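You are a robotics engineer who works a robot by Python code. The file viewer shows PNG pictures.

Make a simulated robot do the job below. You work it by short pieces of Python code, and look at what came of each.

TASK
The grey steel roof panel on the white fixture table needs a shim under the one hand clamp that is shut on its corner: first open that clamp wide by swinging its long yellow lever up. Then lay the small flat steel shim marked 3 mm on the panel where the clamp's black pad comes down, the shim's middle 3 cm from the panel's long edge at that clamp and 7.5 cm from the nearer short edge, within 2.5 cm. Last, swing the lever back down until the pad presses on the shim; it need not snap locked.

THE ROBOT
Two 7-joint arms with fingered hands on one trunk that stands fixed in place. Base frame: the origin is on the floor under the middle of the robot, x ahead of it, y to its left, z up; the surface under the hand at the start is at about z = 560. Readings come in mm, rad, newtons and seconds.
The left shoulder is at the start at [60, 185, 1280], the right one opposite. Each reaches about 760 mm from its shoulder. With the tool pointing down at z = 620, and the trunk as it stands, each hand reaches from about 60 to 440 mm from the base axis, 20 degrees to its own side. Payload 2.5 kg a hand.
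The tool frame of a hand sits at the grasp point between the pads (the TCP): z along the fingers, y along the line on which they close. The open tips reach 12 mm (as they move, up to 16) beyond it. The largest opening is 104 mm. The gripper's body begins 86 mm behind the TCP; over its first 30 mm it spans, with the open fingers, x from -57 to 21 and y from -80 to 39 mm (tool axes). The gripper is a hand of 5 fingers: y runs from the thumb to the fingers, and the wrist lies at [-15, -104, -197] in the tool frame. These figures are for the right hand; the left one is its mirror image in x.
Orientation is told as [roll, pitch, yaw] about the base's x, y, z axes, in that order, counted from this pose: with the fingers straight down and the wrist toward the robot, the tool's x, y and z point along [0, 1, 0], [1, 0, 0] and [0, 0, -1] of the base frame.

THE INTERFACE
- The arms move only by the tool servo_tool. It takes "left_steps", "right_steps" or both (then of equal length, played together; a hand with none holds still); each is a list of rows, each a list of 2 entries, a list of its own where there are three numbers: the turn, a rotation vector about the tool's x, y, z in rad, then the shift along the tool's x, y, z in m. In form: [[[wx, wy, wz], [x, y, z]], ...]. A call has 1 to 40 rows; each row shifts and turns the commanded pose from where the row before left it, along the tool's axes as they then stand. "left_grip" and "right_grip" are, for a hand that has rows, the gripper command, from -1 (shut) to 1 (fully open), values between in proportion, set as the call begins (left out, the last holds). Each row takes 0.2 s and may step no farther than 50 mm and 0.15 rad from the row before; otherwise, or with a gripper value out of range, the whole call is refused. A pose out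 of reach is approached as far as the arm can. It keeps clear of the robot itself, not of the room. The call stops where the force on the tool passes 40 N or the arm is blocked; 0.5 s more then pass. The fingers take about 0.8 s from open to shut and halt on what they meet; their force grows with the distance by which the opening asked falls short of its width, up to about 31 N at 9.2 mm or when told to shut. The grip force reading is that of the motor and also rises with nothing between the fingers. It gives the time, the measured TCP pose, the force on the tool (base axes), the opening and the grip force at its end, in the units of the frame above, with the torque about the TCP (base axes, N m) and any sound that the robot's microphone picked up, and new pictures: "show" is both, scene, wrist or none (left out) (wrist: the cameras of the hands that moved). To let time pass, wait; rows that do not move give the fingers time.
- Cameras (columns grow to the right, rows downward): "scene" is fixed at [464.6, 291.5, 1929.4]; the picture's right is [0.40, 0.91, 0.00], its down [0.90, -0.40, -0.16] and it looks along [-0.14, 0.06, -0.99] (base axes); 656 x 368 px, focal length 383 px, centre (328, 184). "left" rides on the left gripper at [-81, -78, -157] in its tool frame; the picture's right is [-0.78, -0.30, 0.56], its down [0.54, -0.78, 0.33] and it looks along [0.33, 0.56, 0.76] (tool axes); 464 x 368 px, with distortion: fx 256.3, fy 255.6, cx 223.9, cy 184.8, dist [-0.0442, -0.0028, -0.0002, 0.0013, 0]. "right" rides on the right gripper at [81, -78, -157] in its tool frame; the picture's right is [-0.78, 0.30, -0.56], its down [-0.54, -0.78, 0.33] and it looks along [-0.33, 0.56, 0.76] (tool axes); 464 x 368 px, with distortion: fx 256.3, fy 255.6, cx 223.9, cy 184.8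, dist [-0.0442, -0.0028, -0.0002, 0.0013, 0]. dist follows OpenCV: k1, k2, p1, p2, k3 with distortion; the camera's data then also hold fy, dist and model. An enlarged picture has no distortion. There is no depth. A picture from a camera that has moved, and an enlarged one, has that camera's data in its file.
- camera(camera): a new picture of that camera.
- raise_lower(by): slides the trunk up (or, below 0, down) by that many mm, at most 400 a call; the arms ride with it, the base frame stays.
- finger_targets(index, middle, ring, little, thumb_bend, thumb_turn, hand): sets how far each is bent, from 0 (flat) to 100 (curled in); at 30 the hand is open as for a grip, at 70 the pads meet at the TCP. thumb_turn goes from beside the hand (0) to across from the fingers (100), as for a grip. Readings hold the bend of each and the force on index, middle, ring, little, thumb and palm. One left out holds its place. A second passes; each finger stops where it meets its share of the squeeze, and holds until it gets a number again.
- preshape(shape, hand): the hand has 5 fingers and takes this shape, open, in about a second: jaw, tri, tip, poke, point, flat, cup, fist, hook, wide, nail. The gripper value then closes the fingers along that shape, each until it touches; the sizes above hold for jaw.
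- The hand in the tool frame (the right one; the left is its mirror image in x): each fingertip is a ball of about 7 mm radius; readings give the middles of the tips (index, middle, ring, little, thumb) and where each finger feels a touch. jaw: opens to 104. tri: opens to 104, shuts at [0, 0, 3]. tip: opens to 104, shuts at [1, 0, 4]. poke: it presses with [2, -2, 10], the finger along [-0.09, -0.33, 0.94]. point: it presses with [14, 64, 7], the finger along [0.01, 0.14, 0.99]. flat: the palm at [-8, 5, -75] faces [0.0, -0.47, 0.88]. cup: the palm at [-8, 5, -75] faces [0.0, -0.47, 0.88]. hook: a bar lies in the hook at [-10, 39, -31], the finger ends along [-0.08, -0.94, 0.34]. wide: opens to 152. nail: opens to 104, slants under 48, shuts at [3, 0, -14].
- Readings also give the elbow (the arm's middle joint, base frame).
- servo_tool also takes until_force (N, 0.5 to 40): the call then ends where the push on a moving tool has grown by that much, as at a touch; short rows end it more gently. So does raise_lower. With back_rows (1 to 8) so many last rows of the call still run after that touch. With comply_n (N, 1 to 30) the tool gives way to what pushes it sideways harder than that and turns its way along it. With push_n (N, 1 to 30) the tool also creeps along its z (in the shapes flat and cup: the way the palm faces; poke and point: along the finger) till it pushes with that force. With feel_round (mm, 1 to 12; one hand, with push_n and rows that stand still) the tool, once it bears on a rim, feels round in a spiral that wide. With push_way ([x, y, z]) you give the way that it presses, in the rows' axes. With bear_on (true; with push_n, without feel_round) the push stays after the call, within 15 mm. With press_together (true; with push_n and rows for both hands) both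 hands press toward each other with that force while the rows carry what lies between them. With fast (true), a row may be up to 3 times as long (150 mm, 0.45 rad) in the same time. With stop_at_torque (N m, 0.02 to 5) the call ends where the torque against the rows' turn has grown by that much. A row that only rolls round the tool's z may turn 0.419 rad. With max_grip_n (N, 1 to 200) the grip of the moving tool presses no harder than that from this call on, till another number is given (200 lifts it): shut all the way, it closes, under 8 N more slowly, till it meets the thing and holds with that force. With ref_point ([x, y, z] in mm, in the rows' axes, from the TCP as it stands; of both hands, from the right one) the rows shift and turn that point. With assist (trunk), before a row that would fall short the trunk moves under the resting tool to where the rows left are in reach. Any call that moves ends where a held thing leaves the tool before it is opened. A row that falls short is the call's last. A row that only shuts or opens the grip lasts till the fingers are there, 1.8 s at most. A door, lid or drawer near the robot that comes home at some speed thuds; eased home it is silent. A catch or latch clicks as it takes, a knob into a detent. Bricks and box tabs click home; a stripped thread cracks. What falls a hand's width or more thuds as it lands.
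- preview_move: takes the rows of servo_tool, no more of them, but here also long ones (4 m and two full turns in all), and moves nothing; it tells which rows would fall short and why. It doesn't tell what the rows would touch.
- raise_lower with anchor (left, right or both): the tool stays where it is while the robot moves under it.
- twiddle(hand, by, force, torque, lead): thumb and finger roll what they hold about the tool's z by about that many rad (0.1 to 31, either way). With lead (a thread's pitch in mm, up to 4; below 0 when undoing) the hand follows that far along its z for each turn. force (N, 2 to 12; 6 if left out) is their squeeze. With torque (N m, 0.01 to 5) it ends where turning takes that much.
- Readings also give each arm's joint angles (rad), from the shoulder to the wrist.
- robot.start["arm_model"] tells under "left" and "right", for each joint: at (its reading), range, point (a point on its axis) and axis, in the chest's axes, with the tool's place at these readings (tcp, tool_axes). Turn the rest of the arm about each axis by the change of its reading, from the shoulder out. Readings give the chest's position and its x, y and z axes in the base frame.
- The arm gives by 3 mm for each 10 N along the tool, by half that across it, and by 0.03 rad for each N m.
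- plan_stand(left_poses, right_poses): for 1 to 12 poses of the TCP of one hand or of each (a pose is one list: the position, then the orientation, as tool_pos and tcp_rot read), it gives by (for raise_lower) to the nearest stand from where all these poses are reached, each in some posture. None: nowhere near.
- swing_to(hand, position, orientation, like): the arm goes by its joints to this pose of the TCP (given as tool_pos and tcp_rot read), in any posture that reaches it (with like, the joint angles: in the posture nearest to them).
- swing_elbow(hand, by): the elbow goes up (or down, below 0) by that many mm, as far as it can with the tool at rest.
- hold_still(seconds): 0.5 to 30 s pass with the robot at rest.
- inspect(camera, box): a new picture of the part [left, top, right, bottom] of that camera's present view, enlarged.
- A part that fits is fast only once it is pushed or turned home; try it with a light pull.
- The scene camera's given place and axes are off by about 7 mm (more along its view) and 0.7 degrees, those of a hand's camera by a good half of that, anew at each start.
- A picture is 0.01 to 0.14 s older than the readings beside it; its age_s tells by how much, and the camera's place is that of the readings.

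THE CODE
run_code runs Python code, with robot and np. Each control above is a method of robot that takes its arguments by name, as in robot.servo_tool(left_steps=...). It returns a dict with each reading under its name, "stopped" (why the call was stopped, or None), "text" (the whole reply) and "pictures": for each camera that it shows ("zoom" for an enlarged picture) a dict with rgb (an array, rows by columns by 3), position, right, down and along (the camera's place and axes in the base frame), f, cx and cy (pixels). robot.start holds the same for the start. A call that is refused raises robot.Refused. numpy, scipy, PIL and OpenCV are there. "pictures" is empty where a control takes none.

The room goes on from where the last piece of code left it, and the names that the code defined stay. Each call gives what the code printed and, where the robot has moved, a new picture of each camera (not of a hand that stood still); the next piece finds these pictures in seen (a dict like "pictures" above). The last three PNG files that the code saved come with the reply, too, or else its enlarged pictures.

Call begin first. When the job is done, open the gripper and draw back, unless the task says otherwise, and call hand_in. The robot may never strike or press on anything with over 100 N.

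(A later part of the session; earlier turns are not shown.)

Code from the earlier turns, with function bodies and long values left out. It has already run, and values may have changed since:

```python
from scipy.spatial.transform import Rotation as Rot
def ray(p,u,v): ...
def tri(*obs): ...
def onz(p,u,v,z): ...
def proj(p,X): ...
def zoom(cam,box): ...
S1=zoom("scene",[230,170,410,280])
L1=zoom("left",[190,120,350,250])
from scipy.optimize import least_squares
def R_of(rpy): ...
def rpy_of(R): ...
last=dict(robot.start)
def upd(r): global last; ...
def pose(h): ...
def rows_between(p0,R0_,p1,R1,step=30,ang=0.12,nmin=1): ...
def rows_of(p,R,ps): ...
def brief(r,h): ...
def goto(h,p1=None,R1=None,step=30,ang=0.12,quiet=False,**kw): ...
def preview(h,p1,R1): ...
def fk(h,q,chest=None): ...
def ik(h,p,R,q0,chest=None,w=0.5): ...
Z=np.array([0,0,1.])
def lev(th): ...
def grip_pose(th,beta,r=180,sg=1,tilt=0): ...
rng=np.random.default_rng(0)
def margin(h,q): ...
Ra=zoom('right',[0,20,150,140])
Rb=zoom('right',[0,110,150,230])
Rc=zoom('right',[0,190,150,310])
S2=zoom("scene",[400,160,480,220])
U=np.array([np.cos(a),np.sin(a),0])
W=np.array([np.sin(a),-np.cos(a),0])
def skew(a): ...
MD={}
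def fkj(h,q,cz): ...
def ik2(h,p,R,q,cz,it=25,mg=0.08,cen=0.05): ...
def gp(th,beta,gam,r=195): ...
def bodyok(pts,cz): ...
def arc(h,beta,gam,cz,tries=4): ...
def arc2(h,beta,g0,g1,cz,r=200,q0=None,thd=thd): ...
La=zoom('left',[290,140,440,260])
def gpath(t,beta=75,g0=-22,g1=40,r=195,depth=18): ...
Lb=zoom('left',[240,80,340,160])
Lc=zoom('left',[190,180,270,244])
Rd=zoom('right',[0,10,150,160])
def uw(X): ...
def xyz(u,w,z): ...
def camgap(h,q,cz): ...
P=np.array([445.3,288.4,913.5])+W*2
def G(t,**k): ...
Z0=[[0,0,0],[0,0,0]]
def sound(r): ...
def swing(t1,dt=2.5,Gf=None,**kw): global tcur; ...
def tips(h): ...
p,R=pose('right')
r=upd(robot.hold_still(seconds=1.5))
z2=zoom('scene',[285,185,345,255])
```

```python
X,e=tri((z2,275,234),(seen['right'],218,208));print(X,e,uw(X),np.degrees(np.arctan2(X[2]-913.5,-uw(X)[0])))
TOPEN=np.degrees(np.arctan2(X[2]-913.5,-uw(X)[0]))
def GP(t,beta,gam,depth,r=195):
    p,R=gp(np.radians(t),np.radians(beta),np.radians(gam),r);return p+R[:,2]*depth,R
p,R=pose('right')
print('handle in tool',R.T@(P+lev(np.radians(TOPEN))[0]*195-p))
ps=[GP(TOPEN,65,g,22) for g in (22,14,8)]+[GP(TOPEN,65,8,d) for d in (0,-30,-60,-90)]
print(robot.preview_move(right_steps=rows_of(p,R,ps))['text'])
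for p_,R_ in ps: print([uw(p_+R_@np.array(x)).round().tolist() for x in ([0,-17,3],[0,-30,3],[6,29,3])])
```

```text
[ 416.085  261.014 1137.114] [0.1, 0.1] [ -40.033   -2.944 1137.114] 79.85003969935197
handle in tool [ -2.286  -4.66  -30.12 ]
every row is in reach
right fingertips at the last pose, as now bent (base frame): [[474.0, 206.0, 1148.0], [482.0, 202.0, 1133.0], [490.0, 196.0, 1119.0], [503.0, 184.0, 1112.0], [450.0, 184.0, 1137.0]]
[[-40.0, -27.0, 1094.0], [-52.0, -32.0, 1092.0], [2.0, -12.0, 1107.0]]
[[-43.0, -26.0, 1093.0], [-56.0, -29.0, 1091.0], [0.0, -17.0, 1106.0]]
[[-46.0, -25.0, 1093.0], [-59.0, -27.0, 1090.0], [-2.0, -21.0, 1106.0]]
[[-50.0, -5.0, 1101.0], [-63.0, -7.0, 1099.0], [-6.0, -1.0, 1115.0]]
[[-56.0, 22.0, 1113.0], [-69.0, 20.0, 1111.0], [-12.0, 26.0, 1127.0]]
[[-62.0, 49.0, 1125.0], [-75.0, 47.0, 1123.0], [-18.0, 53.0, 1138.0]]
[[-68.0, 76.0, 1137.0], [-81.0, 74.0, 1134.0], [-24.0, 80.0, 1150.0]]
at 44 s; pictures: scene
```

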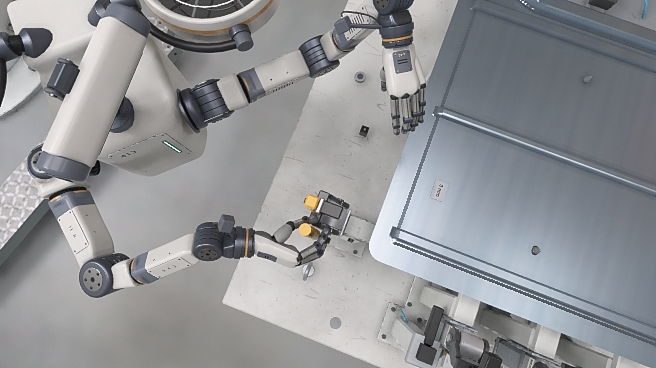

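```python
P=P-W*2
r=goto('right',*GP(TOPEN,65,10,24),step=5,ang=0.06,until_force=4)
print(r['right_finger forces'])
if not r['stopped']:
    r=upd(robot.servo_tool(right_steps=[Z0]*4,right_grip=-0.05));brief(r,'right');print(r['right_finger forces'])
    r=goto('right',*GP(TOPEN,65,10,-70),step=10,until_force=4)
z2=zoom('scene',[285,185,345,255])
```

```text
stopped None | pos [409.0, 282.8, 1097.8] rot [1.169, -0.177, 0.595] F [1.8, 0.8, 0.5] T [-0.01, 0.0, 0.02] open 19.2 gf 0.0
[0.0, 0.0, 1.2, 0.1, 0.1, 0.1]
stopped None | pos [408.8, 282.6, 1097.7] rot [1.169, -0.175, 0.595] F [0.0, -0.2, 0.0] T [0.03, -0.03, 0.02] open 49.2 gf 0.1
[0.1, 0.1, 0.1, 0.0, 0.0, 0.0]
stopped None | pos [453.7, 208.1, 1133.9] rot [1.17, -0.173, 0.594] F [-0.4, -0.2, -0.2] T [-0.01, -0.02, -0.04] open 49.2 gf 0.1
at 51 s; pictures: scene, right, 085_zoom.png
```

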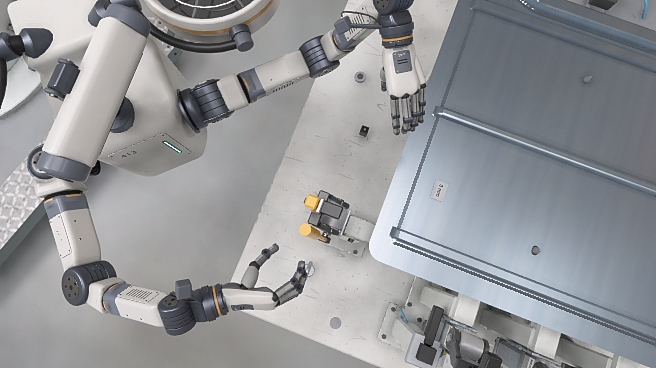

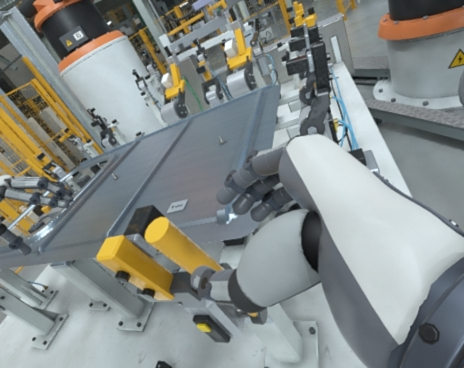

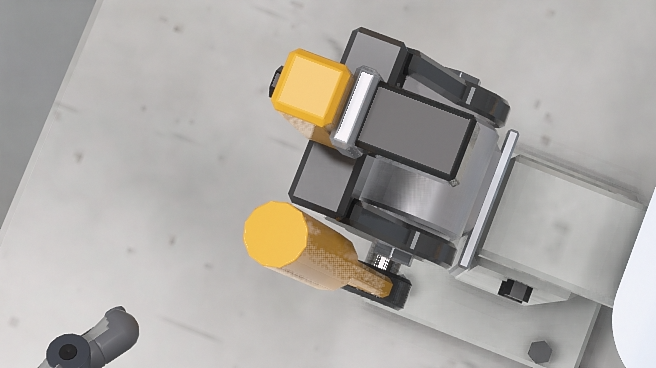

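```python
S4=zoom('scene',[350,205,430,275])
L4=zoom('left',[230,110,320,185])
S5=zoom('scene',[350,140,510,290])
```

```text
at 51 s; pictures: 087_zoom.png, 088_zoom.png, 089_zoom.png
```

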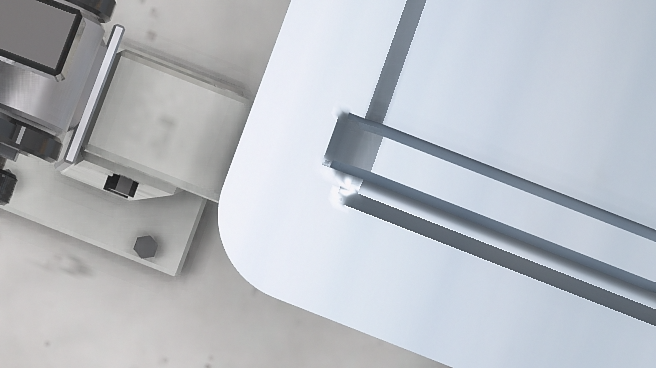

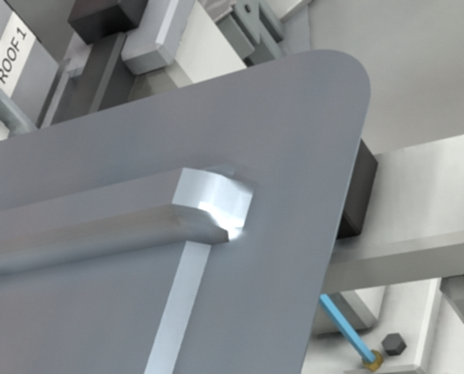

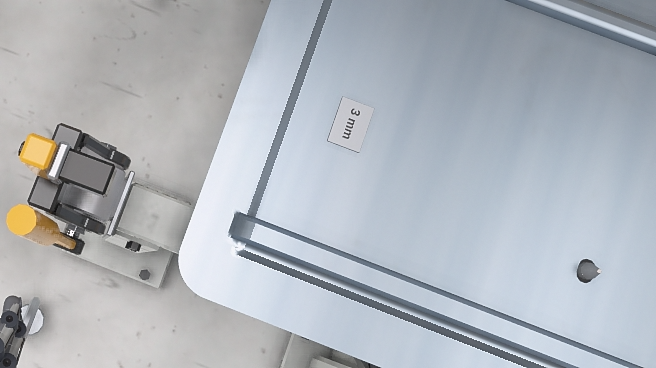

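```python
for z in (945,950,955,960):
    print(z,'long S',uw(onz(S4,289,0,z))[:2],uw(onz(S4,225,180,z))[:2],'L',uw(onz(L4,364,122,z))[:2],uw(onz(L4,301,374,z))[:2])
    print(z,'short S',uw(onz(S4,280,300,z))[:2],uw(onz(S4,453,368,z))[:2],'L',uw(onz(L4,0,140,z))[:2],uw(onz(L4,285,57,z))[:2])
for z in (950,):
    print('bead foot S',[uw(onz(S4,*uv,z))[:2] for uv in ((340,112),(323,162),(340,204),(365,116),(384,124))])
    print('bead foot L',[uw(onz(L4,*uv,z))[:2] for uv in ((229,241),(252,190),(228,166),(212,244),(186,242))])
    print('pad foot',[uw(onz(Lb,*uv,z))[:2] for uv in ((187,317),(240,307),(252,258))],[uw(onz(La,*uv,z))[:2] for uv in ((95,191),(127,191))])
    print('step',[uw(onz(S4,*uv,z))[:2] for uv in ((407,0),(425,0))])
```

```text
945 long S [ 109.041 -136.115] [110.685 -42.582] L [121.232 -36.93 ] [ 119.1   -149.842]
945 short S [155.322   1.037] [243.191   0.412] L [332.743  13.685] [167.889  13.194]
950 long S [ 108.569 -135.366] [110.204 -42.308] L [117.593 -42.426] [ 115.497 -153.472]
950 short S [154.615   1.089] [242.037   0.467] L [325.611   7.354] [163.48    6.871]
955 long S [ 108.096 -134.618] [109.723 -42.034] L [113.955 -47.921] [ 111.894 -157.102]
955 short S [153.907   1.141] [240.882   0.523] L [318.479   1.023] [159.07    0.547]
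960 long S [ 107.623 -133.869] [109.242 -41.761] L [110.316 -53.416] [ 108.29  -160.732]
960 short S [153.199   1.193] [239.728   0.578] L [311.346  -5.308] [154.661  -5.776]
bead foot S [array([150.492, -93.392]), array([151.133, -67.808]), array([165.653, -52.024]), array([162.411, -96.049]), array([172.278, -95.821])]
bead foot L [array([162.265, -89.007]), array([159.001, -64.92 ]), array([174.566, -48.85 ]), array([169.896, -88.945]), array([183.016, -85.398])]
pad foot [array([155.874, -67.269]), array([131.499, -67.986]), array([132.477, -41.899])] [array([158.375, -65.026]), array([133.179, -66.103])]
step [array([ 162.178, -156.648]), array([ 170.356, -159.895])]
at 51 s; pictures: none, as the robot has not moved
```

```python
SH=np.array([453.0,607.4,961.]);yawU=np.radians(45)
# open clamp arm as a point cloud
def clamp_pts(ang=100):
    pts=[]
    for (u0,u1,w0,w1,z0,z1) in ((66,165,-74,-49,1005,1030),(125,149,-74,-49,958,1005),(20,80,-104,-20,975,1020)):
        for u in np.linspace(u0,u1,7):
            for w in np.linspace(w0,w1,4):
                for z in np.linspace(z0,z1,4):
                    c,s=np.cos(np.radians(ang)),np.sin(np.radians(ang))
                    pts.append(xyz(u*c-(z-987)*s,w,987+u*s+(z-987)*c))
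    for rr in np.linspace(100,230,10): 
        for dw in (-13,13): pts.append(P+lev(np.radians(80))[0]*rr+W*dw)
    return np.array(pts)
CP=clamp_pts()
def segd(a_,b_):
    s=np.clip((CP-a_)@(b_-a_)/((b_-a_)@(b_-a_)),0,1);return np.linalg.norm(CP-a_-s[:,None]*(b_-a_),axis=1).min()
def clear(q,cz):
    p_,R_,pts,_=fkj('left',q,cz);c=p_+R_@np.array([-81,-78,-157.])
    return dict(fore=round(segd(pts[3],pts[5])),hand=round(segd(pts[5],p_+R_@np.array([15,-35,-100.]))),cam=round(np.linalg.norm(CP-c,axis=1).min()))
def Rpl(tilt,yaw=45): return R_of([0,0,np.radians(yaw)])@Rot.from_rotvec([-np.radians(tilt),0,0]).as_matrix()
print(Rpl(10))
for cz in (1280,1340):
    sols=[]
    for k in range(14):
        rg=MD['left']['rg'];q=rng.uniform(rg[:,0],rg[:,1])*0.7;q[0]=1;q[1]=0.8;q[3]=1.2
        q,e,pts=ik2('left',SH,Rpl(0),q,cz,it=50)
        if e<2:
            q2,e2,pts2=ik2('left',xyz(131,-67,962),Rpl(10),q,cz,it=40)
            print(cz,q,round(margin('left',q),2),pts[3].round(),'->',q2,round(e2,1),pts2[3].round(),clear(q2,cz),round(camgap('left',q,cz)))
```

```text
[[-0.707  0.696  0.123]
 [ 0.707  0.696  0.123]
 [ 0.     0.174 -0.985]]
1280 [ 0.469  0.919  0.095  0.958  0.556 -1.059  0.29 ] 0.92 [ 151.  401. 1144.] -> [ 0.245  0.699 -0.069  1.661  0.091 -1.311  0.898] 0.0 [ 130.  358. 1084.] {'fore': 10, 'hand': 7, 'cam': 58} 107
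1280 [ 0.693  1.228 -0.765  0.958  1.035 -0.815  0.583] 0.92 [ 137.  435. 1209.] -> [ 0.599  1.147 -0.839  1.663  0.383 -1.189  1.419] 0.2 [ 141.  425. 1185.] {'fore': 9, 'hand': 7, 'cam': 58} 107
1280 [ 0.721  1.238 -0.818  0.958  1.054 -0.803  0.593] 0.92 [ 138.  435. 1212.] -> [ 0.634  1.159 -0.889  1.663  0.393 -1.181  1.438] 0.2 [ 143.  426. 1189.] {'fore': 9, 'hand': 7, 'cam': 58} 107
1280 [1.534 0.439 2.093 0.961 1.849 0.651 2.216] 0.47 [ 296.  315. 1261.] -> [ 1.614 -0.262  2.158  1.662  2.621  0.503  1.72 ] 0.2 [ 325.  131. 1280.] {'fore': 7, 'hand': 7, 'cam': 58} 107
1280 [ 0.564  0.699  0.484  0.957  0.214 -1.148  0.043] 0.86 [ 182.  366. 1120.] -> [ 0.298  0.295  0.3    1.661 -0.17  -1.294  0.46 ] 0.0 [ 154.  269. 1040.] {'fore': 9, 'hand': 7, 'cam': 58} 107
1280 [ 0.595  0.655  0.563  0.958  0.139 -1.158 -0.013] 0.85 [ 190.  358. 1118.] -> [ 0.328  0.212  0.375  1.661 -0.224 -1.276  0.367] 0.0 [ 162.  249. 1038.] {'fore': 9, 'hand': 7, 'cam': 58} 107
1280 [1.144 0.357 1.495 0.959 2.4   0.979 2.492] 0.46 [ 285.  298. 1180.] -> [ 1.438 -0.321  1.926  1.663  2.529  0.609  2.031] 15.4 [ 319.  117. 1238.] {'fore': 12, 'hand': 17, 'cam': 56} 106
1280 [ 0.503  1.102 -0.3    0.96   0.823 -0.937  0.466] 0.92 [ 138.  423. 1178.] -> [ 0.35   0.98  -0.425  1.662  0.269 -1.257  1.205] 0.1 [ 131.  405. 1139.] {'fore': 10, 'hand': 7, 'cam': 58} 107
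1280 [ 1.18   0.356  1.549  0.958 -0.791 -0.953 -0.68 ] 0.76 [ 288.  298. 1187.] -> [ 0.813 -0.321  1.13   1.661 -0.576 -0.97  -0.393] 0.1 [ 256.  117. 1106.] {'fore': 2, 'hand': 7, 'cam': 58} 106
1340 [ 0.527  0.979 -0.324  0.76   0.786 -0.779  0.393] 0.73 [ 155.  405. 1215.] -> [ 0.281  0.855 -0.411  1.515  0.132 -1.118  1.217] 0.2 [ 128.  383. 1169.] {'fore': 10, 'hand': 7, 'cam': 58} 107
1340 [ 0.618  1.066 -0.656  0.759  0.968 -0.699  0.49 ] 0.72 [ 155.  415. 1234.] -> [ 0.435  0.999 -0.721  1.514  0.225 -1.086  1.412] 0.0 [ 140.  405. 1204.] {'fore': 10, 'hand': 7, 'cam': 58} 107
1340 [ 0.515  0.956 -0.252  0.76   0.743 -0.796  0.368] 0.73 [ 156.  403. 1210.] -> [ 0.257  0.814 -0.346  1.515  0.107 -1.123  1.167] 0.1 [ 127.  377. 1161.] {'fore': 10, 'hand': 7, 'cam': 58} 107
1340 [ 0.526  0.734  0.317  0.76   0.341 -0.915  0.107] 0.73 [ 175.  371. 1180.] -> [ 0.214  0.368  0.182  1.514 -0.15  -1.113  0.65 ] 0.1 [ 132.  286. 1099.] {'fore': 9, 'hand': 7, 'cam': 58} 107
1340 [1.085 0.416 1.661 0.76  2.355 0.779 2.481] 0.51 [ 270.  312. 1227.] -> [ 1.191 -0.321  1.815  1.515  2.656  0.572  2.137] 5.8 [ 302.  118. 1238.] {'fore': 9, 'hand': 10, 'cam': 57} 107
1340 [ 1.031  1.16  -1.556  0.76   1.372 -0.505  0.637] 0.73 [ 168.  424. 1275.] -> [ 1.012  1.13  -1.569  1.514  0.374 -0.992  1.762] 0.1 [ 173.  421. 1269.] {'fore': 10, 'hand': 7, 'cam': 58} 107
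1340 [ 0.82   1.141 -1.139  0.762  1.189 -0.592  0.589] 0.73 [ 160.  423. 1258.] -> [ 0.738  1.106 -1.187  1.514  0.318 -1.035  1.622] 0.0 [ 158.  418. 1243.] {'fore': 10, 'hand': 7, 'cam': 58} 107
1340 [ 0.526  0.977 -0.319  0.761  0.783 -0.78   0.392] 0.73 [ 155.  405. 1214.] -> [ 0.279  0.852 -0.406  1.515  0.13  -1.118  1.213] 0.2 [ 128.  383. 1168.] {'fore': 10, 'hand': 7, 'cam': 58} 107
1340 [ 1.163  1.155 -1.814  0.764 -1.656  0.45  -2.481] 0.52 [ 174.  424. 1285.] -> [ 1.193  1.121 -1.817  1.515 -2.734  0.962 -1.29 ] 0.2 [ 184.  420. 1286.] {'fore': 10, 'hand': 7, 'cam': 58} 108
1340 [ 0.744  0.497  0.973  0.759 -0.205 -0.936 -0.278] 0.72 [ 224.  328. 1179.] -> [ 0.504 -0.158  0.839  1.514 -0.438 -0.923 -0.051] 0.2 [ 202.  157. 1111.] {'fore': 7, 'hand': 7, 'cam': 58} 107
at 51 s; pictures: none, as the robot has not moved
```

```python
def Rpl(tilt,yaw=45,roll=0): return R_of([0,0,np.radians(yaw)])@Rot.from_rotvec([np.radians(tilt),0,0]).as_matrix()@Rot.from_rotvec([0,np.radians(roll),0]).as_matrix()
print(Rpl(10)[:,2],Rpl(0,45,-10)[:,2]@W)
for cz in (1280,1360):
  for tilt,yaw,roll,w in ((0,45,0,-67),(10,45,0,-67),(15,45,0,-67),(20,45,0,-67),(10,45,-10,-67),(10,35,0,-67),(15,35,0,-67),(0,45,0,-150),(10,45,0,-150),(0,-45,0,-67),(10,45,0,-85)):
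    q=np.array([0.8,1.14,-1.1,1.5,0.3,-1.0,1.6])
    q2,e2,pts2=ik2('left',xyz(131,w,960),Rpl(tilt,yaw,roll),q,cz,it=40)
    print(cz,(tilt,yaw,roll,w),q2,round(e2,1),pts2[3].round(),clear(q2,cz))
```

```text
[-0.123 -0.123 -0.985] 0.17364156567641253
1280 (0, 45, 0, -67) [ 0.883  1.172 -1.103  1.531  0.693 -1.147  1.304] 0.0 [ 159.  427. 1210.] {'fore': 31, 'hand': 31, 'cam': 79}
1280 (10, 45, 0, -67) [ 0.969  1.114 -1.099  1.351  0.924 -1.192  1.082] 0.0 [ 176.  419. 1211.] {'fore': 64, 'hand': 69, 'cam': 99}
1280 (15, 45, 0, -67) [ 1.018  1.074 -1.108  1.237  1.025 -1.227  0.974] 0.0 [ 188.  414. 1212.] {'fore': 77, 'hand': 87, 'cam': 111}
1280 (20, 45, 0, -67) [ 1.058  1.021 -1.102  1.104  1.104 -1.274  0.863] 0.1 [ 201.  406. 1211.] {'fore': 87, 'hand': 105, 'cam': 124}
1280 (10, 45, -10, -67) [ 0.891  1.211 -1.072  1.399  1.031 -1.007  1.133] 0.0 [ 153.  432. 1217.] {'fore': 77, 'hand': 77, 'cam': 87}
1280 (10, 35, 0, -67) [ 0.981  1.146 -1.13   1.348  1.001 -1.097  0.89 ] 0.0 [ 171.  424. 1216.] {'fore': 71, 'hand': 74, 'cam': 83}
1280 (15, 35, 0, -67) [ 1.025  1.093 -1.126  1.229  1.091 -1.159  0.778] 0.0 [ 184.  416. 1215.] {'fore': 83, 'hand': 91, 'cam': 96}
1280 (0, 45, 0, -150) [ 0.756  1.428 -1.105  1.619  0.785 -0.947  1.287] 0.0 [ 105.  450. 1245.] {'fore': 95, 'hand': 95, 'cam': 47}
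1280 (10, 45, 0, -150) [ 0.856  1.358 -1.1    1.442  1.053 -1.037  1.006] 0.0 [ 122.  445. 1238.] {'fore': 113, 'hand': 113, 'cam': 76}
1280 (0, -45, 0, -67) [ 1.088  1.053 -1.222  0.748  2.112 -1.125 -1.339] 0.2 [ 196.  410. 1216.] {'fore': 147, 'hand': 144, 'cam': 82}
1280 (10, 45, 0, -85) [ 0.945  1.17  -1.098  1.379  0.949 -1.164  1.071] 0.0 [ 164.  427. 1216.] {'fore': 72, 'hand': 73, 'cam': 89}
1360 (0, 45, 0, -67) [ 0.769  1.047 -1.154  1.339  0.574 -0.967  1.387] 0.0 [ 171.  410. 1257.] {'fore': 31, 'hand': 31, 'cam': 79}
1360 (10, 45, 0, -67) [ 0.858  0.999 -1.153  1.163  0.863 -0.991  1.112] 0.0 [ 187.  402. 1261.] {'fore': 65, 'hand': 69, 'cam': 99}
1360 (15, 45, 0, -67) [ 0.905  0.958 -1.155  1.044  0.992 -1.022  0.971] 0.0 [ 199.  395. 1261.] {'fore': 79, 'hand': 87, 'cam': 111}
1360 (20, 45, 0, -67) [ 0.954  0.901 -1.154  0.895  1.104 -1.064  0.825] 0.1 [ 213.  385. 1261.] {'fore': 90, 'hand': 105, 'cam': 124}
1360 (10, 45, -10, -67) [ 0.788  1.086 -1.134  1.209  0.97  -0.807  1.15 ] 0.0 [ 167.  415. 1266.] {'fore': 77, 'hand': 77, 'cam': 87}
1360 (10, 35, 0, -67) [ 0.872  1.029 -1.193  1.16   0.951 -0.892  0.912] 0.0 [ 184.  407. 1266.] {'fore': 72, 'hand': 74, 'cam': 83}
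1360 (15, 35, 0, -67) [ 0.919  0.977 -1.19   1.035  1.076 -0.949  0.765] 0.0 [ 197.  398. 1265.] {'fore': 85, 'hand': 91, 'cam': 96}
1360 (0, 45, 0, -150) [ 0.642  1.276 -1.158  1.431  0.631 -0.791  1.403] 0.0 [ 124.  438. 1288.] {'fore': 95, 'hand': 95, 'cam': 47}
1360 (10, 45, 0, -150) [ 0.748  1.224 -1.167  1.262  0.98  -0.843  1.053] 0.0 [ 140.  433. 1285.] {'fore': 113, 'hand': 113, 'cam': 76}
1360 (0, -45, 0, -67) [ 1.077  0.736 -1.667  0.152 -0.476  1.155  1.41 ] 1.1 [ 247.  351. 1257.] {'fore': 125, 'hand': 143, 'cam': 81}
1360 (10, 45, 0, -85) [ 0.834  1.052 -1.155  1.195  0.884 -0.964  1.105] 0.0 [ 176.  410. 1265.] {'fore': 72, 'hand': 73, 'cam': 89}
at 51 s; pictures: none, as the robot has not moved
```

```python
p,R=pose('right')
r=goto('right',p+W*110-U*40,R)
r=upd(robot.raise_lower(by=200));brief(r,'left')
pa=SH+Z*170-U*20
q,e,pts=ik2('left',pa,Rpl(0),np.array([0.75,1.23,-0.8,0.96,1.03,-0.8,0.58]),1280,it=40);print(q,e,pts[3])
qn=np.array(last['left_joint angles'])
for s in np.linspace(0,1,7):
    p_,R_,pts,_=fkj('left',qn+(q-qn)*s,1280);print(p_,pts[3],clear(qn+(q-qn)*s,1280))
```

```text
stopped None | pos [502.3, 101.7, 1133.5] rot [1.17, -0.175, 0.594] F [-0.2, -0.1, -0.9] T [-0.01, 0.01, -0.05] open 49.2 gf 0.1
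stopped None | pos [250.8, 540.1, 1320.1] rot [0.001, -0.303, -0.198] F [0.6, -0.7, -0.2] T [0.02, -0.02, 0.02] open 103.7 gf 0.0
[ 0.975  1.406 -0.654  1.229  1.041 -1.286  0.539] 0.023091943774998173 [ 115.396  449.332 1261.598]
[ 250.067  539.203 1318.423] [  46.827  454.338 1256.279] {'fore': 357, 'hand': 401, 'cam': 424}
[ 294.49   546.313 1287.415] [  60.294  454.314 1252.642] {'fore': 344, 'hand': 365, 'cam': 381}
[ 335.4    552.153 1253.967] [  73.759  453.782 1250.929] {'fore': 333, 'hand': 331, 'cam': 340}
[ 371.086  558.296 1219.856] [  86.566  452.842 1251.141] {'fore': 321, 'hand': 301, 'cam': 298}
[ 400.45   566.454 1186.954] [  98.107  451.655 1253.153] {'fore': 305, 'hand': 278, 'cam': 260}
[ 423.012  577.957 1156.945] [ 107.857  450.418 1256.74 ] {'fore': 285, 'hand': 262, 'cam': 230}
[ 438.729  593.381 1130.992] [ 115.396  449.332 1261.598] {'fore': 261, 'hand': 252, 'cam': 208}
at 55 s; pictures: scene, right, left
```

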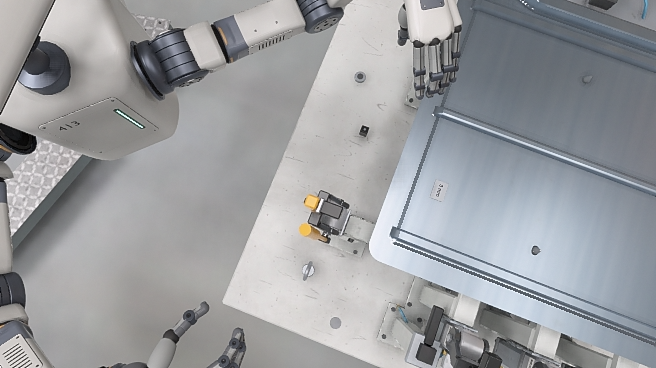

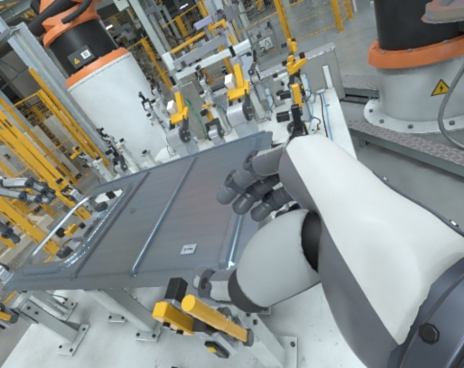

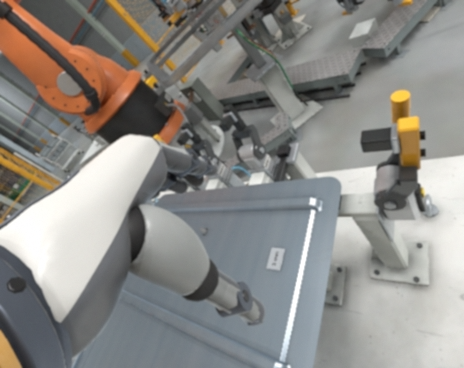

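```python
r=upd(robot.swing_to(hand='left',position=pa.tolist(),orientation=rpy_of(Rpl(0)).tolist(),like=q.tolist()));brief(r,'left')
print(r['left_joint angles'],r['left_elbow'],r['chest position'])
r=upd(robot.preshape(shape='nail',hand='left'));brief(r,'left');print(r['left_fingertips'])
r=upd(robot.servo_tool(left_steps=[Z0]*5,left_grip=2*45/104-1));brief(r,'left');print(r['left_fingertips'],r['left_bend'])
```

```text
stopped None | pos [438.5, 593.9, 1130.3] rot [0.002, 0.003, 0.783] F [0.1, 0.0, -0.6] T [0.01, 0.0, 0.0] open 103.7 gf 0.1
[0.899, 1.386, -0.546, 1.227, 1.011, -1.306, 0.522] [114.6, 450.4, 1256.4] [-0.0, 0.2, 1280.9]
stopped None | pos [438.4, 593.7, 1130.5] rot [0.002, 0.001, 0.783] F [-0.3, 0.4, -0.3] T [-0.01, 0.03, -0.04] open 103.1 gf 0.0
[[-2.0, 58.2, 3.4], [8.9, -2.5, -42.9], [25.7, -6.8, -50.7], [37.0, -9.0, -55.0], [0.2, -59.5, 1.5]]
stopped None | pos [438.5, 593.7, 1130.5] rot [0.002, 0.003, 0.783] F [-0.1, -1.1, 0.8] T [0.0, 0.0, -0.01] open 43.3 gf 0.1
[[-0.9, 28.2, -13.6], [8.9, -4.5, -46.4], [25.2, -7.0, -54.7], [37.4, -8.0, -61.7], [-0.4, -29.5, -14.9]] [62.0, 93.0, 95.0, 96.0, 40.0, 100.0]
at 63 s; pictures: scene, left
```

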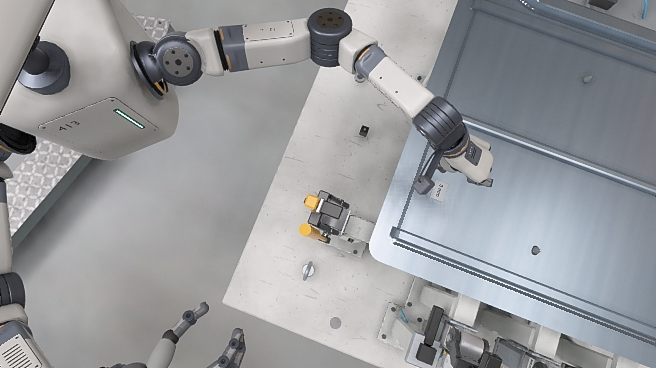

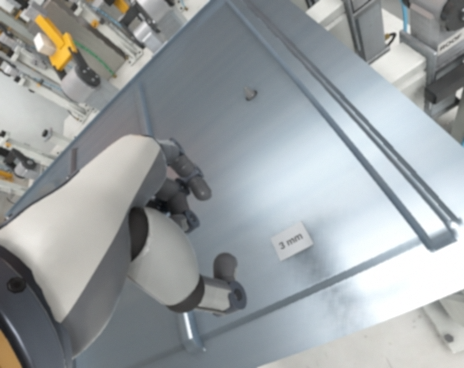

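```python
Ld=zoom('left',[255,212,331,272])
Le=zoom('left',[374,190,464,270])
r=goto('left',SH+Z*55,Rpl(0),step=20)
Lf=zoom('left',[210,200,330,295])
print([proj(Ld,x) for x in ([423.1,612.4,961],[447.8,637.1,961],[482.7,602.2,961],[458.4,577.7,961])])
print([proj(Lf,x) for x in ([423.1,612.4,961],[447.8,637.1,961],[482.7,602.2,961],[458.4,577.7,961])])
```

```text
stopped None | pos [454.4, 607.2, 1015.8] rot [0.002, 0.003, 0.783] F [0.3, 0.2, 0.1] T [0.01, 0.0, 0.02] open 43.4 gf 0.1
[array([168.572, 325.109]), array([102.649, 178.54 ]), array([293.925,  72.243]), array([374.795, 217.685])]
[array([132.19, 280.62]), array([ 85.533, 148.884]), array([247.331,  52.985]), array([311.849, 184.13 ])]
at 64 s; pictures: scene, left, 097_zoom.png, 098_zoom.png, 100_zoom.png
```

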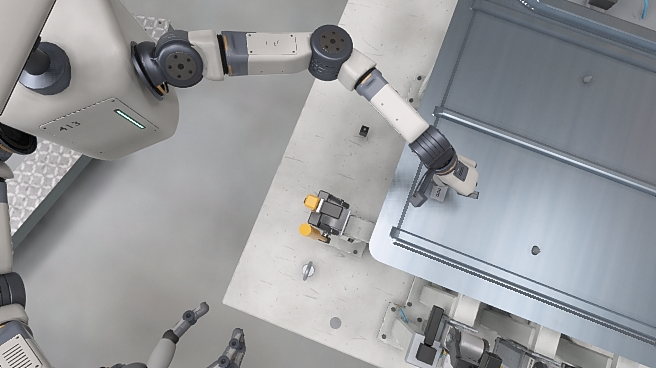

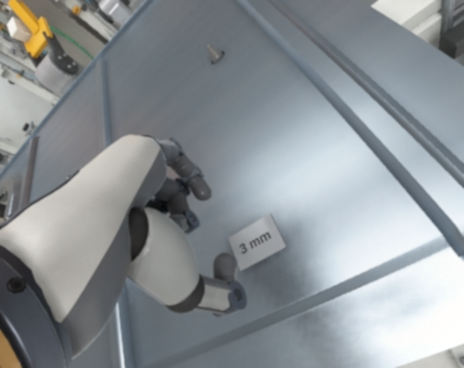

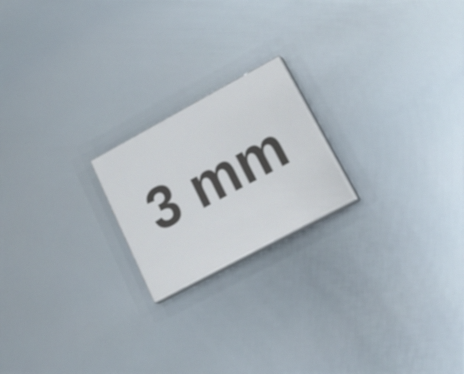

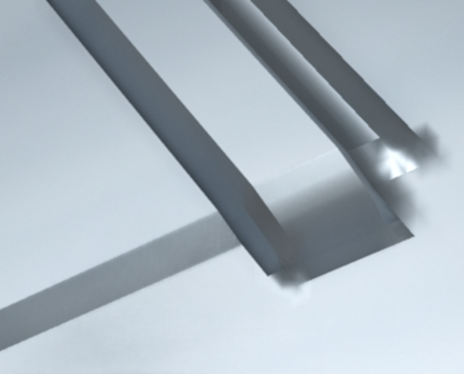

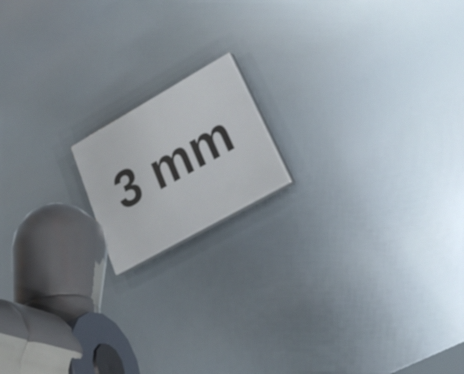

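```python
Lg=zoom('left',[170,150,250,214])
tp=tips('left');print(proj(Lf,tp[4]),proj(Lg,tp[0]), 'ball px',7*Lf['f']/np.linalg.norm(tp[4]-Lf['position']),7*Lg['f']/np.linalg.norm(tp[0]-Lg['position']))
tpL=tp.copy()
```

```text
[ 73.491 250.231] [217.945 252.903] ball px 39.929666576191394 52.75231096969942
at 64 s; pictures: 102_zoom.png
```

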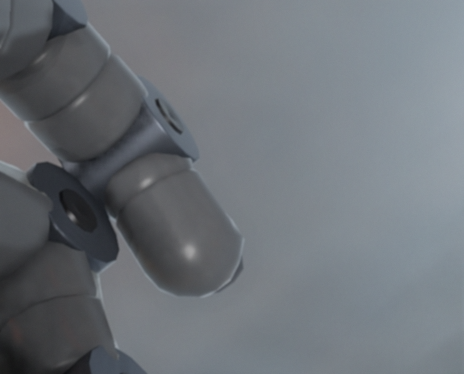

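```python
def corr(p,d):
    Rc=np.c_[p['right'],p['down'],p['along']];q=dict(p)
    q['position']=np.array(p['position'])+Rc@d[:3];Rn=Rc@Rot.from_rotvec(d[3:]).as_matrix()
    q['right'],q['down'],q['along']=Rn.T;return q
obs={
'c0':[('s',S2,303,119),('l',Lc,191,294),('r',Ra,83,62),('l',Ld,155,301),('l',Lf,116,274)],
'c1':[('s',S2,382,148),('l',Lc,110,290),('r',Ra,123,51),('l',Ld,91,161),('l',Lf,71,147)],
'c2':[('s',S2,344,259),('l',Lc,163,151),('r',Ra,192,90),('l',Ld,279,56),('l',Lf,230,52)],
'c3':[('s',S2,264,229),('l',Lc,241,148),('r',Ra,158,103),('l',Ld,357,198),('l',Lf,292,181)],
'b1':[('s',S1,499,197),('l',Lb,211,108),('r',Ra,246,163),('l',La,128,112),('l',L1,108,120)],
'b2':[('s',S1,553,219),('l',Lb,113,144),('r',Ra,291,140),('l',La,71,119)],
'hub':[('r',Rb,239,219),('r',Rd,258,150),('s',S1,338,242)],
'bb':[('s',S1,446,274),('r',Rc,296,102),('r',Rb,294,346),('s',S4,145,246)],
}
fixed=[('l',Lg,192,246,tpL[0]),('l',Lf,58,248,tpL[4])]
names=list(obs);X0=np.array([tri(*[(o[1],o[2],o[3]) for o in obs[n]])[0] for n in names])
ci={'s':0,'l':1,'r':2};sig=np.array([[4,4,7,.007,.007,.007],[2.5,2.5,2.5,.005,.005,.005],[2.5,2.5,2.5,.005,.005,.005]])
def f(x):
    D=x[:18].reshape(3,6)*sig;X=x[18:].reshape(-1,3);out=list(x[:18])
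    for n,Xi in zip(names,X):
        for c,p,u,v in obs[n]:
            out+=list((proj(corr(p,D[ci[c]]),Xi)-[u,v])*np.linalg.norm(Xi-p['position'])/p['f']/0.8)
    for c,p,u,v,Xi in fixed: out+=list((proj(corr(p,D[ci[c]]),Xi)-[u,v])*np.linalg.norm(Xi-p['position'])/p['f']/0.8)
    return np.array(out)
s=least_squares(f,np.r_[np.zeros(18),X0.ravel()])
DC=s.x[:18].reshape(3,6)*sig;XB=dict(zip(names,s.x[18:].reshape(-1,3)));print(DC,np.sqrt(np.mean(s.fun[18:]**2)))
for n in names:print(n,XB[n],uw(XB[n]))
SH2=np.mean([XB['c%d'%i] for i in range(4)],0);d=XB['c1']+XB['c2']-XB['c0']-XB['c3'];print(SH2,np.degrees(np.arctan2(d[1],d[0])))
cs=lambda p:corr(p,DC[0]);cl=lambda p:corr(p,DC[1]);cr=lambda p:corr(p,DC[2])
zf=SH2[2]-3
for z in (zf,zf-3):
    print(z,'long',uw(onz(cs(S4),289,0,z))[:2],uw(onz(cs(S4),225,180,z))[:2],'L',uw(onz(cl(L4),364,122,z))[:2],uw(onz(cl(L4),301,374,z))[:2])
    print(z,'short',uw(onz(cs(S4),280,300,z))[:2],uw(onz(cs(S4),453,368,z))[:2],'L',uw(onz(cl(L4),0,140,z))[:2],uw(onz(cl(L4),285,57,z))[:2])
    print('bead foot',[uw(onz(cs(S4),*uv,z))[:2] for uv in ((340,112),(323,162))],[uw(onz(cl(Le),*uv,z))[:2] for uv in ((305,281),(415,236))])
    print('pad foot',[uw(onz(cl(Lb),*uv,z))[:2] for uv in ((187,317),(240,307),(252,258))])
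```

```text
[[ 1.83   0.435  2.243  0.002 -0.001  0.004]
 [ 2.725 -1.983 -2.43  -0.012  0.002  0.006]
 [ 3.007  2.157  2.721  0.001 -0.004  0.002]] 0.8140483999942775
c0 [423.193 614.119 957.694] [ 212.532 -247.815  957.694]
c1 [447.89  638.835 957.498] [ 247.47  -248.133  957.498]
c2 [482.866 603.676 957.062] [ 247.774 -198.54   957.062]
c3 [458.488 579.054 957.129] [ 213.129 -198.066  957.129]
b1 [ 470.42   399.225 1032.842] [  95.595  -61.44  1032.842]
b2 [ 498.943  428.023 1032.486] [ 136.124  -61.987 1032.486]
hub [449.228 284.132 911.38 ] [ -0.189   5.797 911.38 ]
bb [520.459 369.035 591.531] [110.125  -4.833 591.531]
[453.109 608.921 957.346] 45.152946469944176
954.3457721160421 long [ 108.202 -136.276] [109.427 -43.827] L [107.709 -54.244] [ 106.37  -161.229]
954.3457721160421 short [153.329  -0.544] [240.094  -0.798] L [308.35  -7.9 ] [151.8    -7.352]
bead foot [array([149.648, -94.393]), array([150.173, -68.98 ])] [array([151.47 , -91.027]), array([151.398, -68.793])]
pad foot [array([145.019, -78.336]), array([121.368, -78.89 ]), array([122.137, -53.858])]
951.3457721160421 long [ 108.481 -136.729] [109.71  -43.995] L [109.856 -51.043] [ 108.504 -159.119]
951.3457721160421 short [153.747  -0.579] [240.78   -0.834] L [312.544  -4.226] [154.398  -3.672]
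bead foot [array([150.055, -94.718]), array([150.581, -69.225])] [array([151.649, -90.632]), array([151.577, -68.199])]
pad foot [array([147.549, -75.369]), array([123.656, -75.929]), array([124.433, -50.641])]
at 64 s; pictures: none, as the robot has not moved
```

```python
Rp=Rpl(0,45.15)
r=upd(robot.servo_tool(left_steps=[Z0]*4,left_grip=2*48/104-1));brief(r,'left');print(r['left_fingertips'])
ft=np.array(r['left_fingertips']);mid=(ft[0]+ft[4])/2
tgt=SH2-Rp@np.array([mid[0],mid[1],0]);tgt[2]=957
r=goto('left',tgt+Z*15,Rp,step=15)
r=goto('left',tgt,Rp,step=5,until_force=3)
print(tgt,[uw(x) for x in tips('left')[[0,4]]],uw(SH2))
Lh=zoom('left',[160,160,280,300])
```

```text
stopped None | pos [454.3, 605.1, 1015.4] rot [0.002, 0.003, 0.783] F [0.4, -0.2, -0.9] T [0.0, 0.01, 0.01] open 47.9 gf 0.0
[[-1.3, 30.2, -14.0], [8.9, -4.5, -46.4], [25.2, -7.0, -54.7], [37.4, -8.0, -61.7], [-1.7, -31.9, -13.9]]
stopped None | pos [452.0, 611.2, 973.0] rot [-0.009, -0.003, 0.793] F [-0.5, -0.3, 0.0] T [-0.02, 0.03, 0.01] open 47.9 gf 0.1
stopped None | pos [453.1, 610.8, 956.1] rot [0.002, -0.009, 0.793] F [0.1, -0.3, -0.1] T [-0.01, 0.0, -0.02] open 47.9 gf 0.0
[452.645 610.582 957.   ] [array([ 261.627, -223.648,  970.369]), array([ 199.545, -222.234,  969.709])] [ 230.226 -223.138  957.346]
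at 68 s; pictures: scene, left, 106_zoom.png
```

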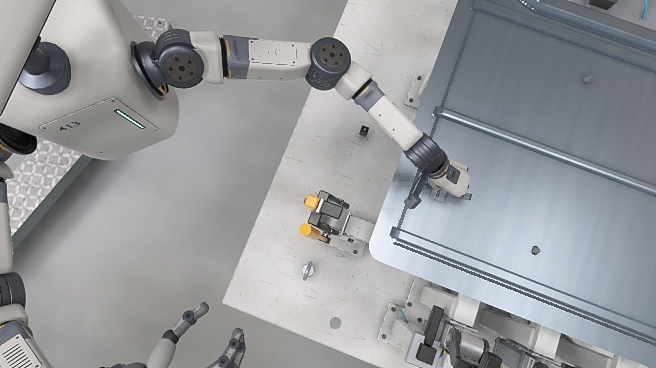

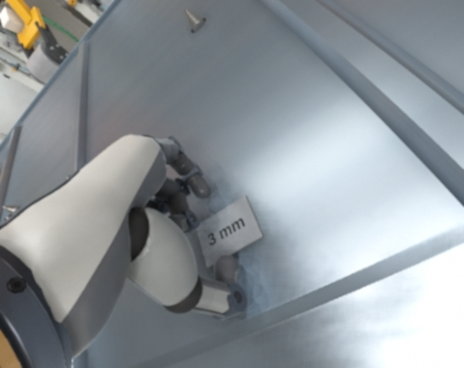

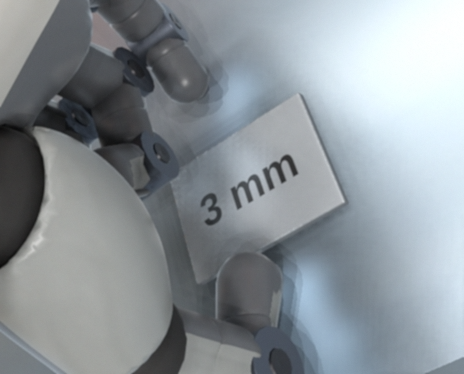

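```python
for uv in ((197,284),(301,94),(345,202)): print(uw(onz(cl(Lh),*uv,957.3)))
r=upd(robot.servo_tool(left_steps=[Z0]*8,push_n=3));print(r['text'])
print([uw(x) for x in tips('left')[[0,4]]])
Lh=zoom('left',[160,160,280,300])
```

```text
[ 213.735 -247.956  957.3  ]
[ 248.081 -197.339  957.3  ]
[ 213.951 -197.427  957.3  ]
t: 69.6
left_tool_pos: [452.4, 613.7, 949.3]
left_tcp_rot: [0.002, -0.009, 0.793]
left_wrist_force: [0.3, -0.2, 3.2]
left_mean force: [0.08, -0.08, 0.56]
left_torque: [-0.04, 0.03, -0.02]
left_opening: 47.7
left_finger_force: 0.0
left_shape: nail
left_bend: [60.0, 93.0, 95.0, 96.0, 39.0, 100.0]
left_finger forces: [0.0, 0.1, 0.0, 0.0, 3.1, 0.0]
left_fingertips: [[-1.3, 30.2, -14.0], [8.9, -4.5, -46.4], [25.2, -7.0, -54.7], [37.4, -8.0, -61.7], [-1.7, -31.9, -13.9]]
left_touch: [-, -, -, -, [3.2, -25.9, -6.5]]
left_joint angles: [0.665, 1.19, -0.717, 0.906, 1.007, -0.791, 0.559]
left_elbow: [142.6, 430.6, 1198.9]
right_tool_pos: [501.8, 102.9, 1334.6]
right_tcp_rot: [1.168, -0.177, 0.596]
right_wrist_force: [-0.5, -1.3, 0.4]
right_mean force: [0.12, 0.15, -0.22]
right_torque: [-0.01, 0.0, -0.03]
right_opening: 49.2
right_finger_force: 0.0
right_shape: jaw
right_bend: [51.0, 51.0, 51.0, 51.0, 52.0, 100.0]
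right_finger forces: [0.0, 0.1, 0.0, 0.0, 0.0, 0.0]
right_fingertips: [[6.6, 31.3, 4.8], [-11.4, 32.6, 4.3], [-26.9, 33.3, 0.3], [-41.9, 33.9, -12.2], [0.2, -33.2, 3.8]]
right_joint angles: [1.459, 0.3, -0.918, 1.126, 2.084, -1.014, 0.387]
right_elbow: [322.5, -249.5, 1263.2]
left joints allow a turn about the tool's z of: [0.349, -0.873]
trunk travel left (down, up): [-674.0, 266.0]
chest position: [-0.5, -0.6, 1280.0]
chest axes: [[1.0, 0.0, 0.0003], [0.0, 1.0, 0.0005], [-0.0003, -0.0005, 1.0]]
[array([ 263.16 , -226.207,  963.569]), array([ 201.079, -224.793,  962.909])]
at 70 s; pictures: scene, left, 109_zoom.png
```

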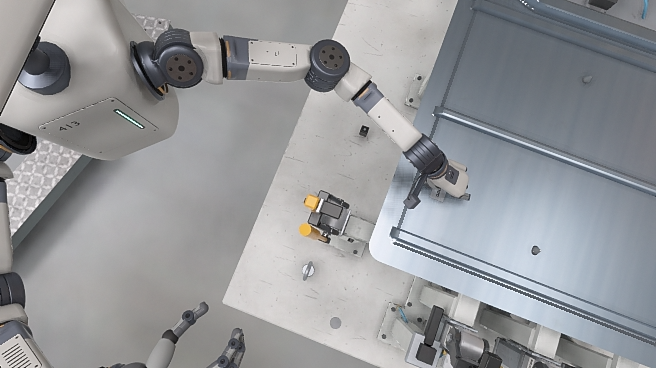

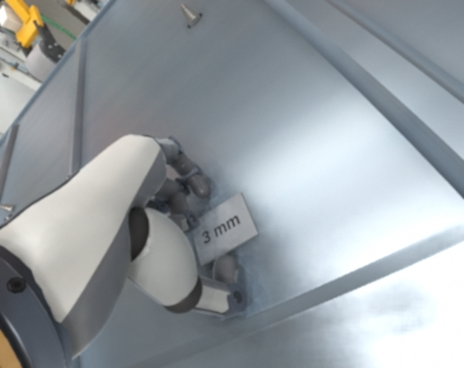

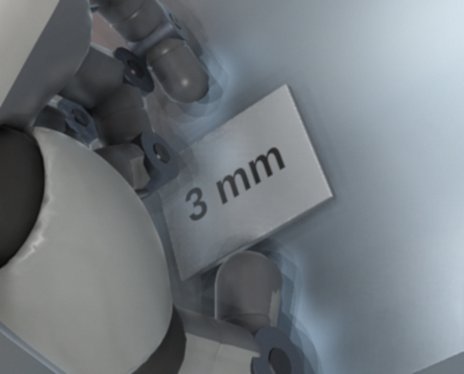

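```python
r=upd(robot.servo_tool(left_steps=[Z0]*10,left_grip=-1,max_grip_n=5,push_n=3))
brief(r,'left');print(r['left_finger forces'],r['left_fingertips'],r.get('left_touch'))
Lh=zoom('left',[160,160,280,300])
```

```text
stopped None | pos [452.9, 611.6, 948.9] rot [0.002, -0.009, 0.793] F [1.2, -0.2, 3.1] T [0.01, 0.01, -0.02] open 29.8 gf 5.0
[6.6, 0.1, 0.0, 0.0, 6.1, 0.1] [[-2.1, 21.9, -13.7], [8.9, -2.7, -56.5], [24.5, -6.6, -64.2], [37.1, -7.4, -69.2], [-1.6, -23.8, -15.6]] [[0.0, 17.3, -8.2], None, None, None, [1.2, -18.5, -8.6]]
at 73 s; pictures: scene, left, 112_zoom.png
```

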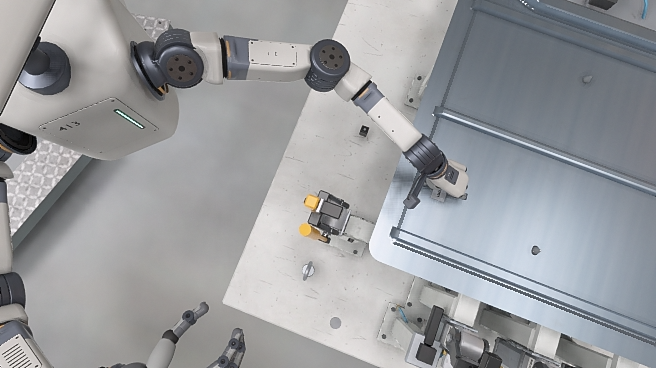

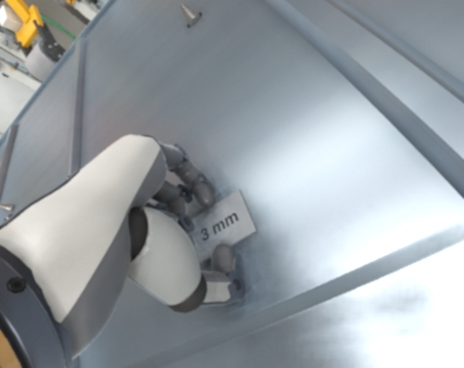

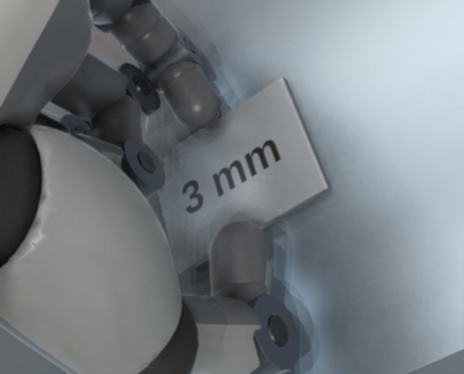

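```python
r=upd(robot.servo_tool(left_steps=[[[0,0,0],[0,0,-0.004]]]*3))
brief(r,'left');print(r['left_finger forces'],r['left_fingertips'],r.get('left_touch'))
Lh=zoom('left',[160,160,280,300])
```

```text
stopped None | pos [452.9, 612.2, 959.9] rot [0.002, -0.007, 0.793] F [-0.1, -0.1, -1.2] T [0.01, 0.01, 0.05] open 29.3 gf 4.9
[4.6, 0.0, 0.1, 0.1, 4.5, 0.1] [[-1.2, 20.7, -14.1], [8.9, -2.7, -56.5], [24.5, -6.6, -64.2], [37.1, -7.4, -69.2], [-1.7, -23.8, -13.4]] [[2.1, 17.2, -8.2], None, None, None, [1.8, -17.8, -6.7]]
at 74 s; pictures: scene, left, 115_zoom.png
```

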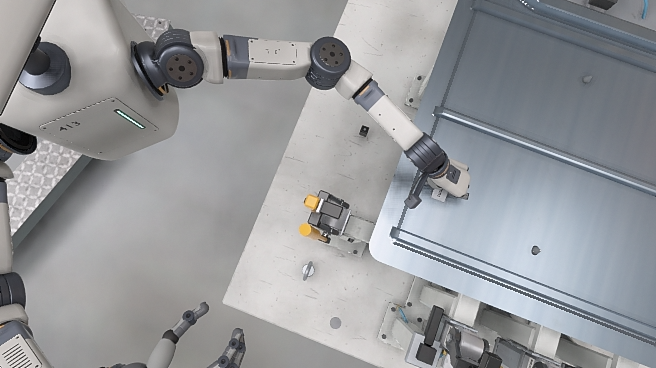

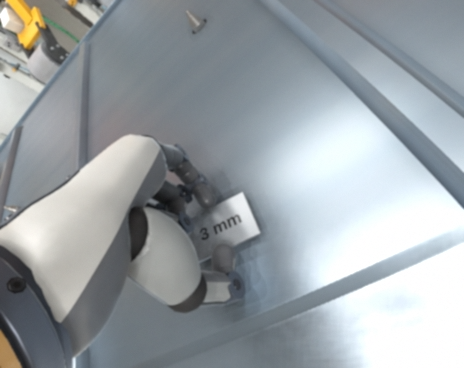

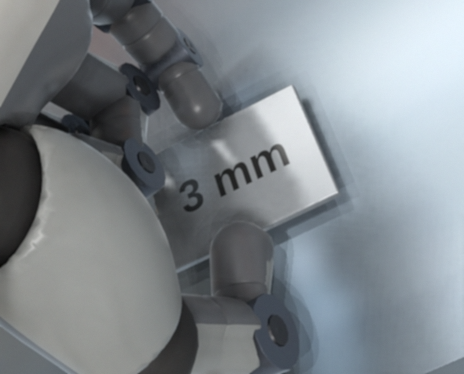

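```python
r=upd(robot.servo_tool(left_steps=[[[0,0,0],[0,0,-0.004]]]*3))
brief(r,'left');print(r['left_finger forces'],r['left_fingertips'],r.get('left_touch'))
Lh=zoom('left',[180,175,280,275])
Sh=zoom('scene',[415,170,475,215])
Rh=zoom('right',[140,190,240,280])
```

```text
stopped None | pos [453.5, 611.5, 971.0] rot [0.002, -0.009, 0.793] F [-0.6, 0.4, 0.2] T [-0.01, -0.01, -0.04] open 29.3 gf 5.4
[4.5, 0.0, 0.0, 0.0, 4.5, 0.0] [[-1.2, 20.7, -14.1], [8.9, -2.7, -56.5], [24.5, -6.6, -64.2], [37.1, -7.4, -69.2], [-1.7, -23.8, -13.4]] [[1.7, 17.2, -8.1], None, None, None, [1.4, -17.8, -6.2]]
at 75 s; pictures: scene, left, 118_zoom.png, 119_zoom.png, 120_zoom.png
```

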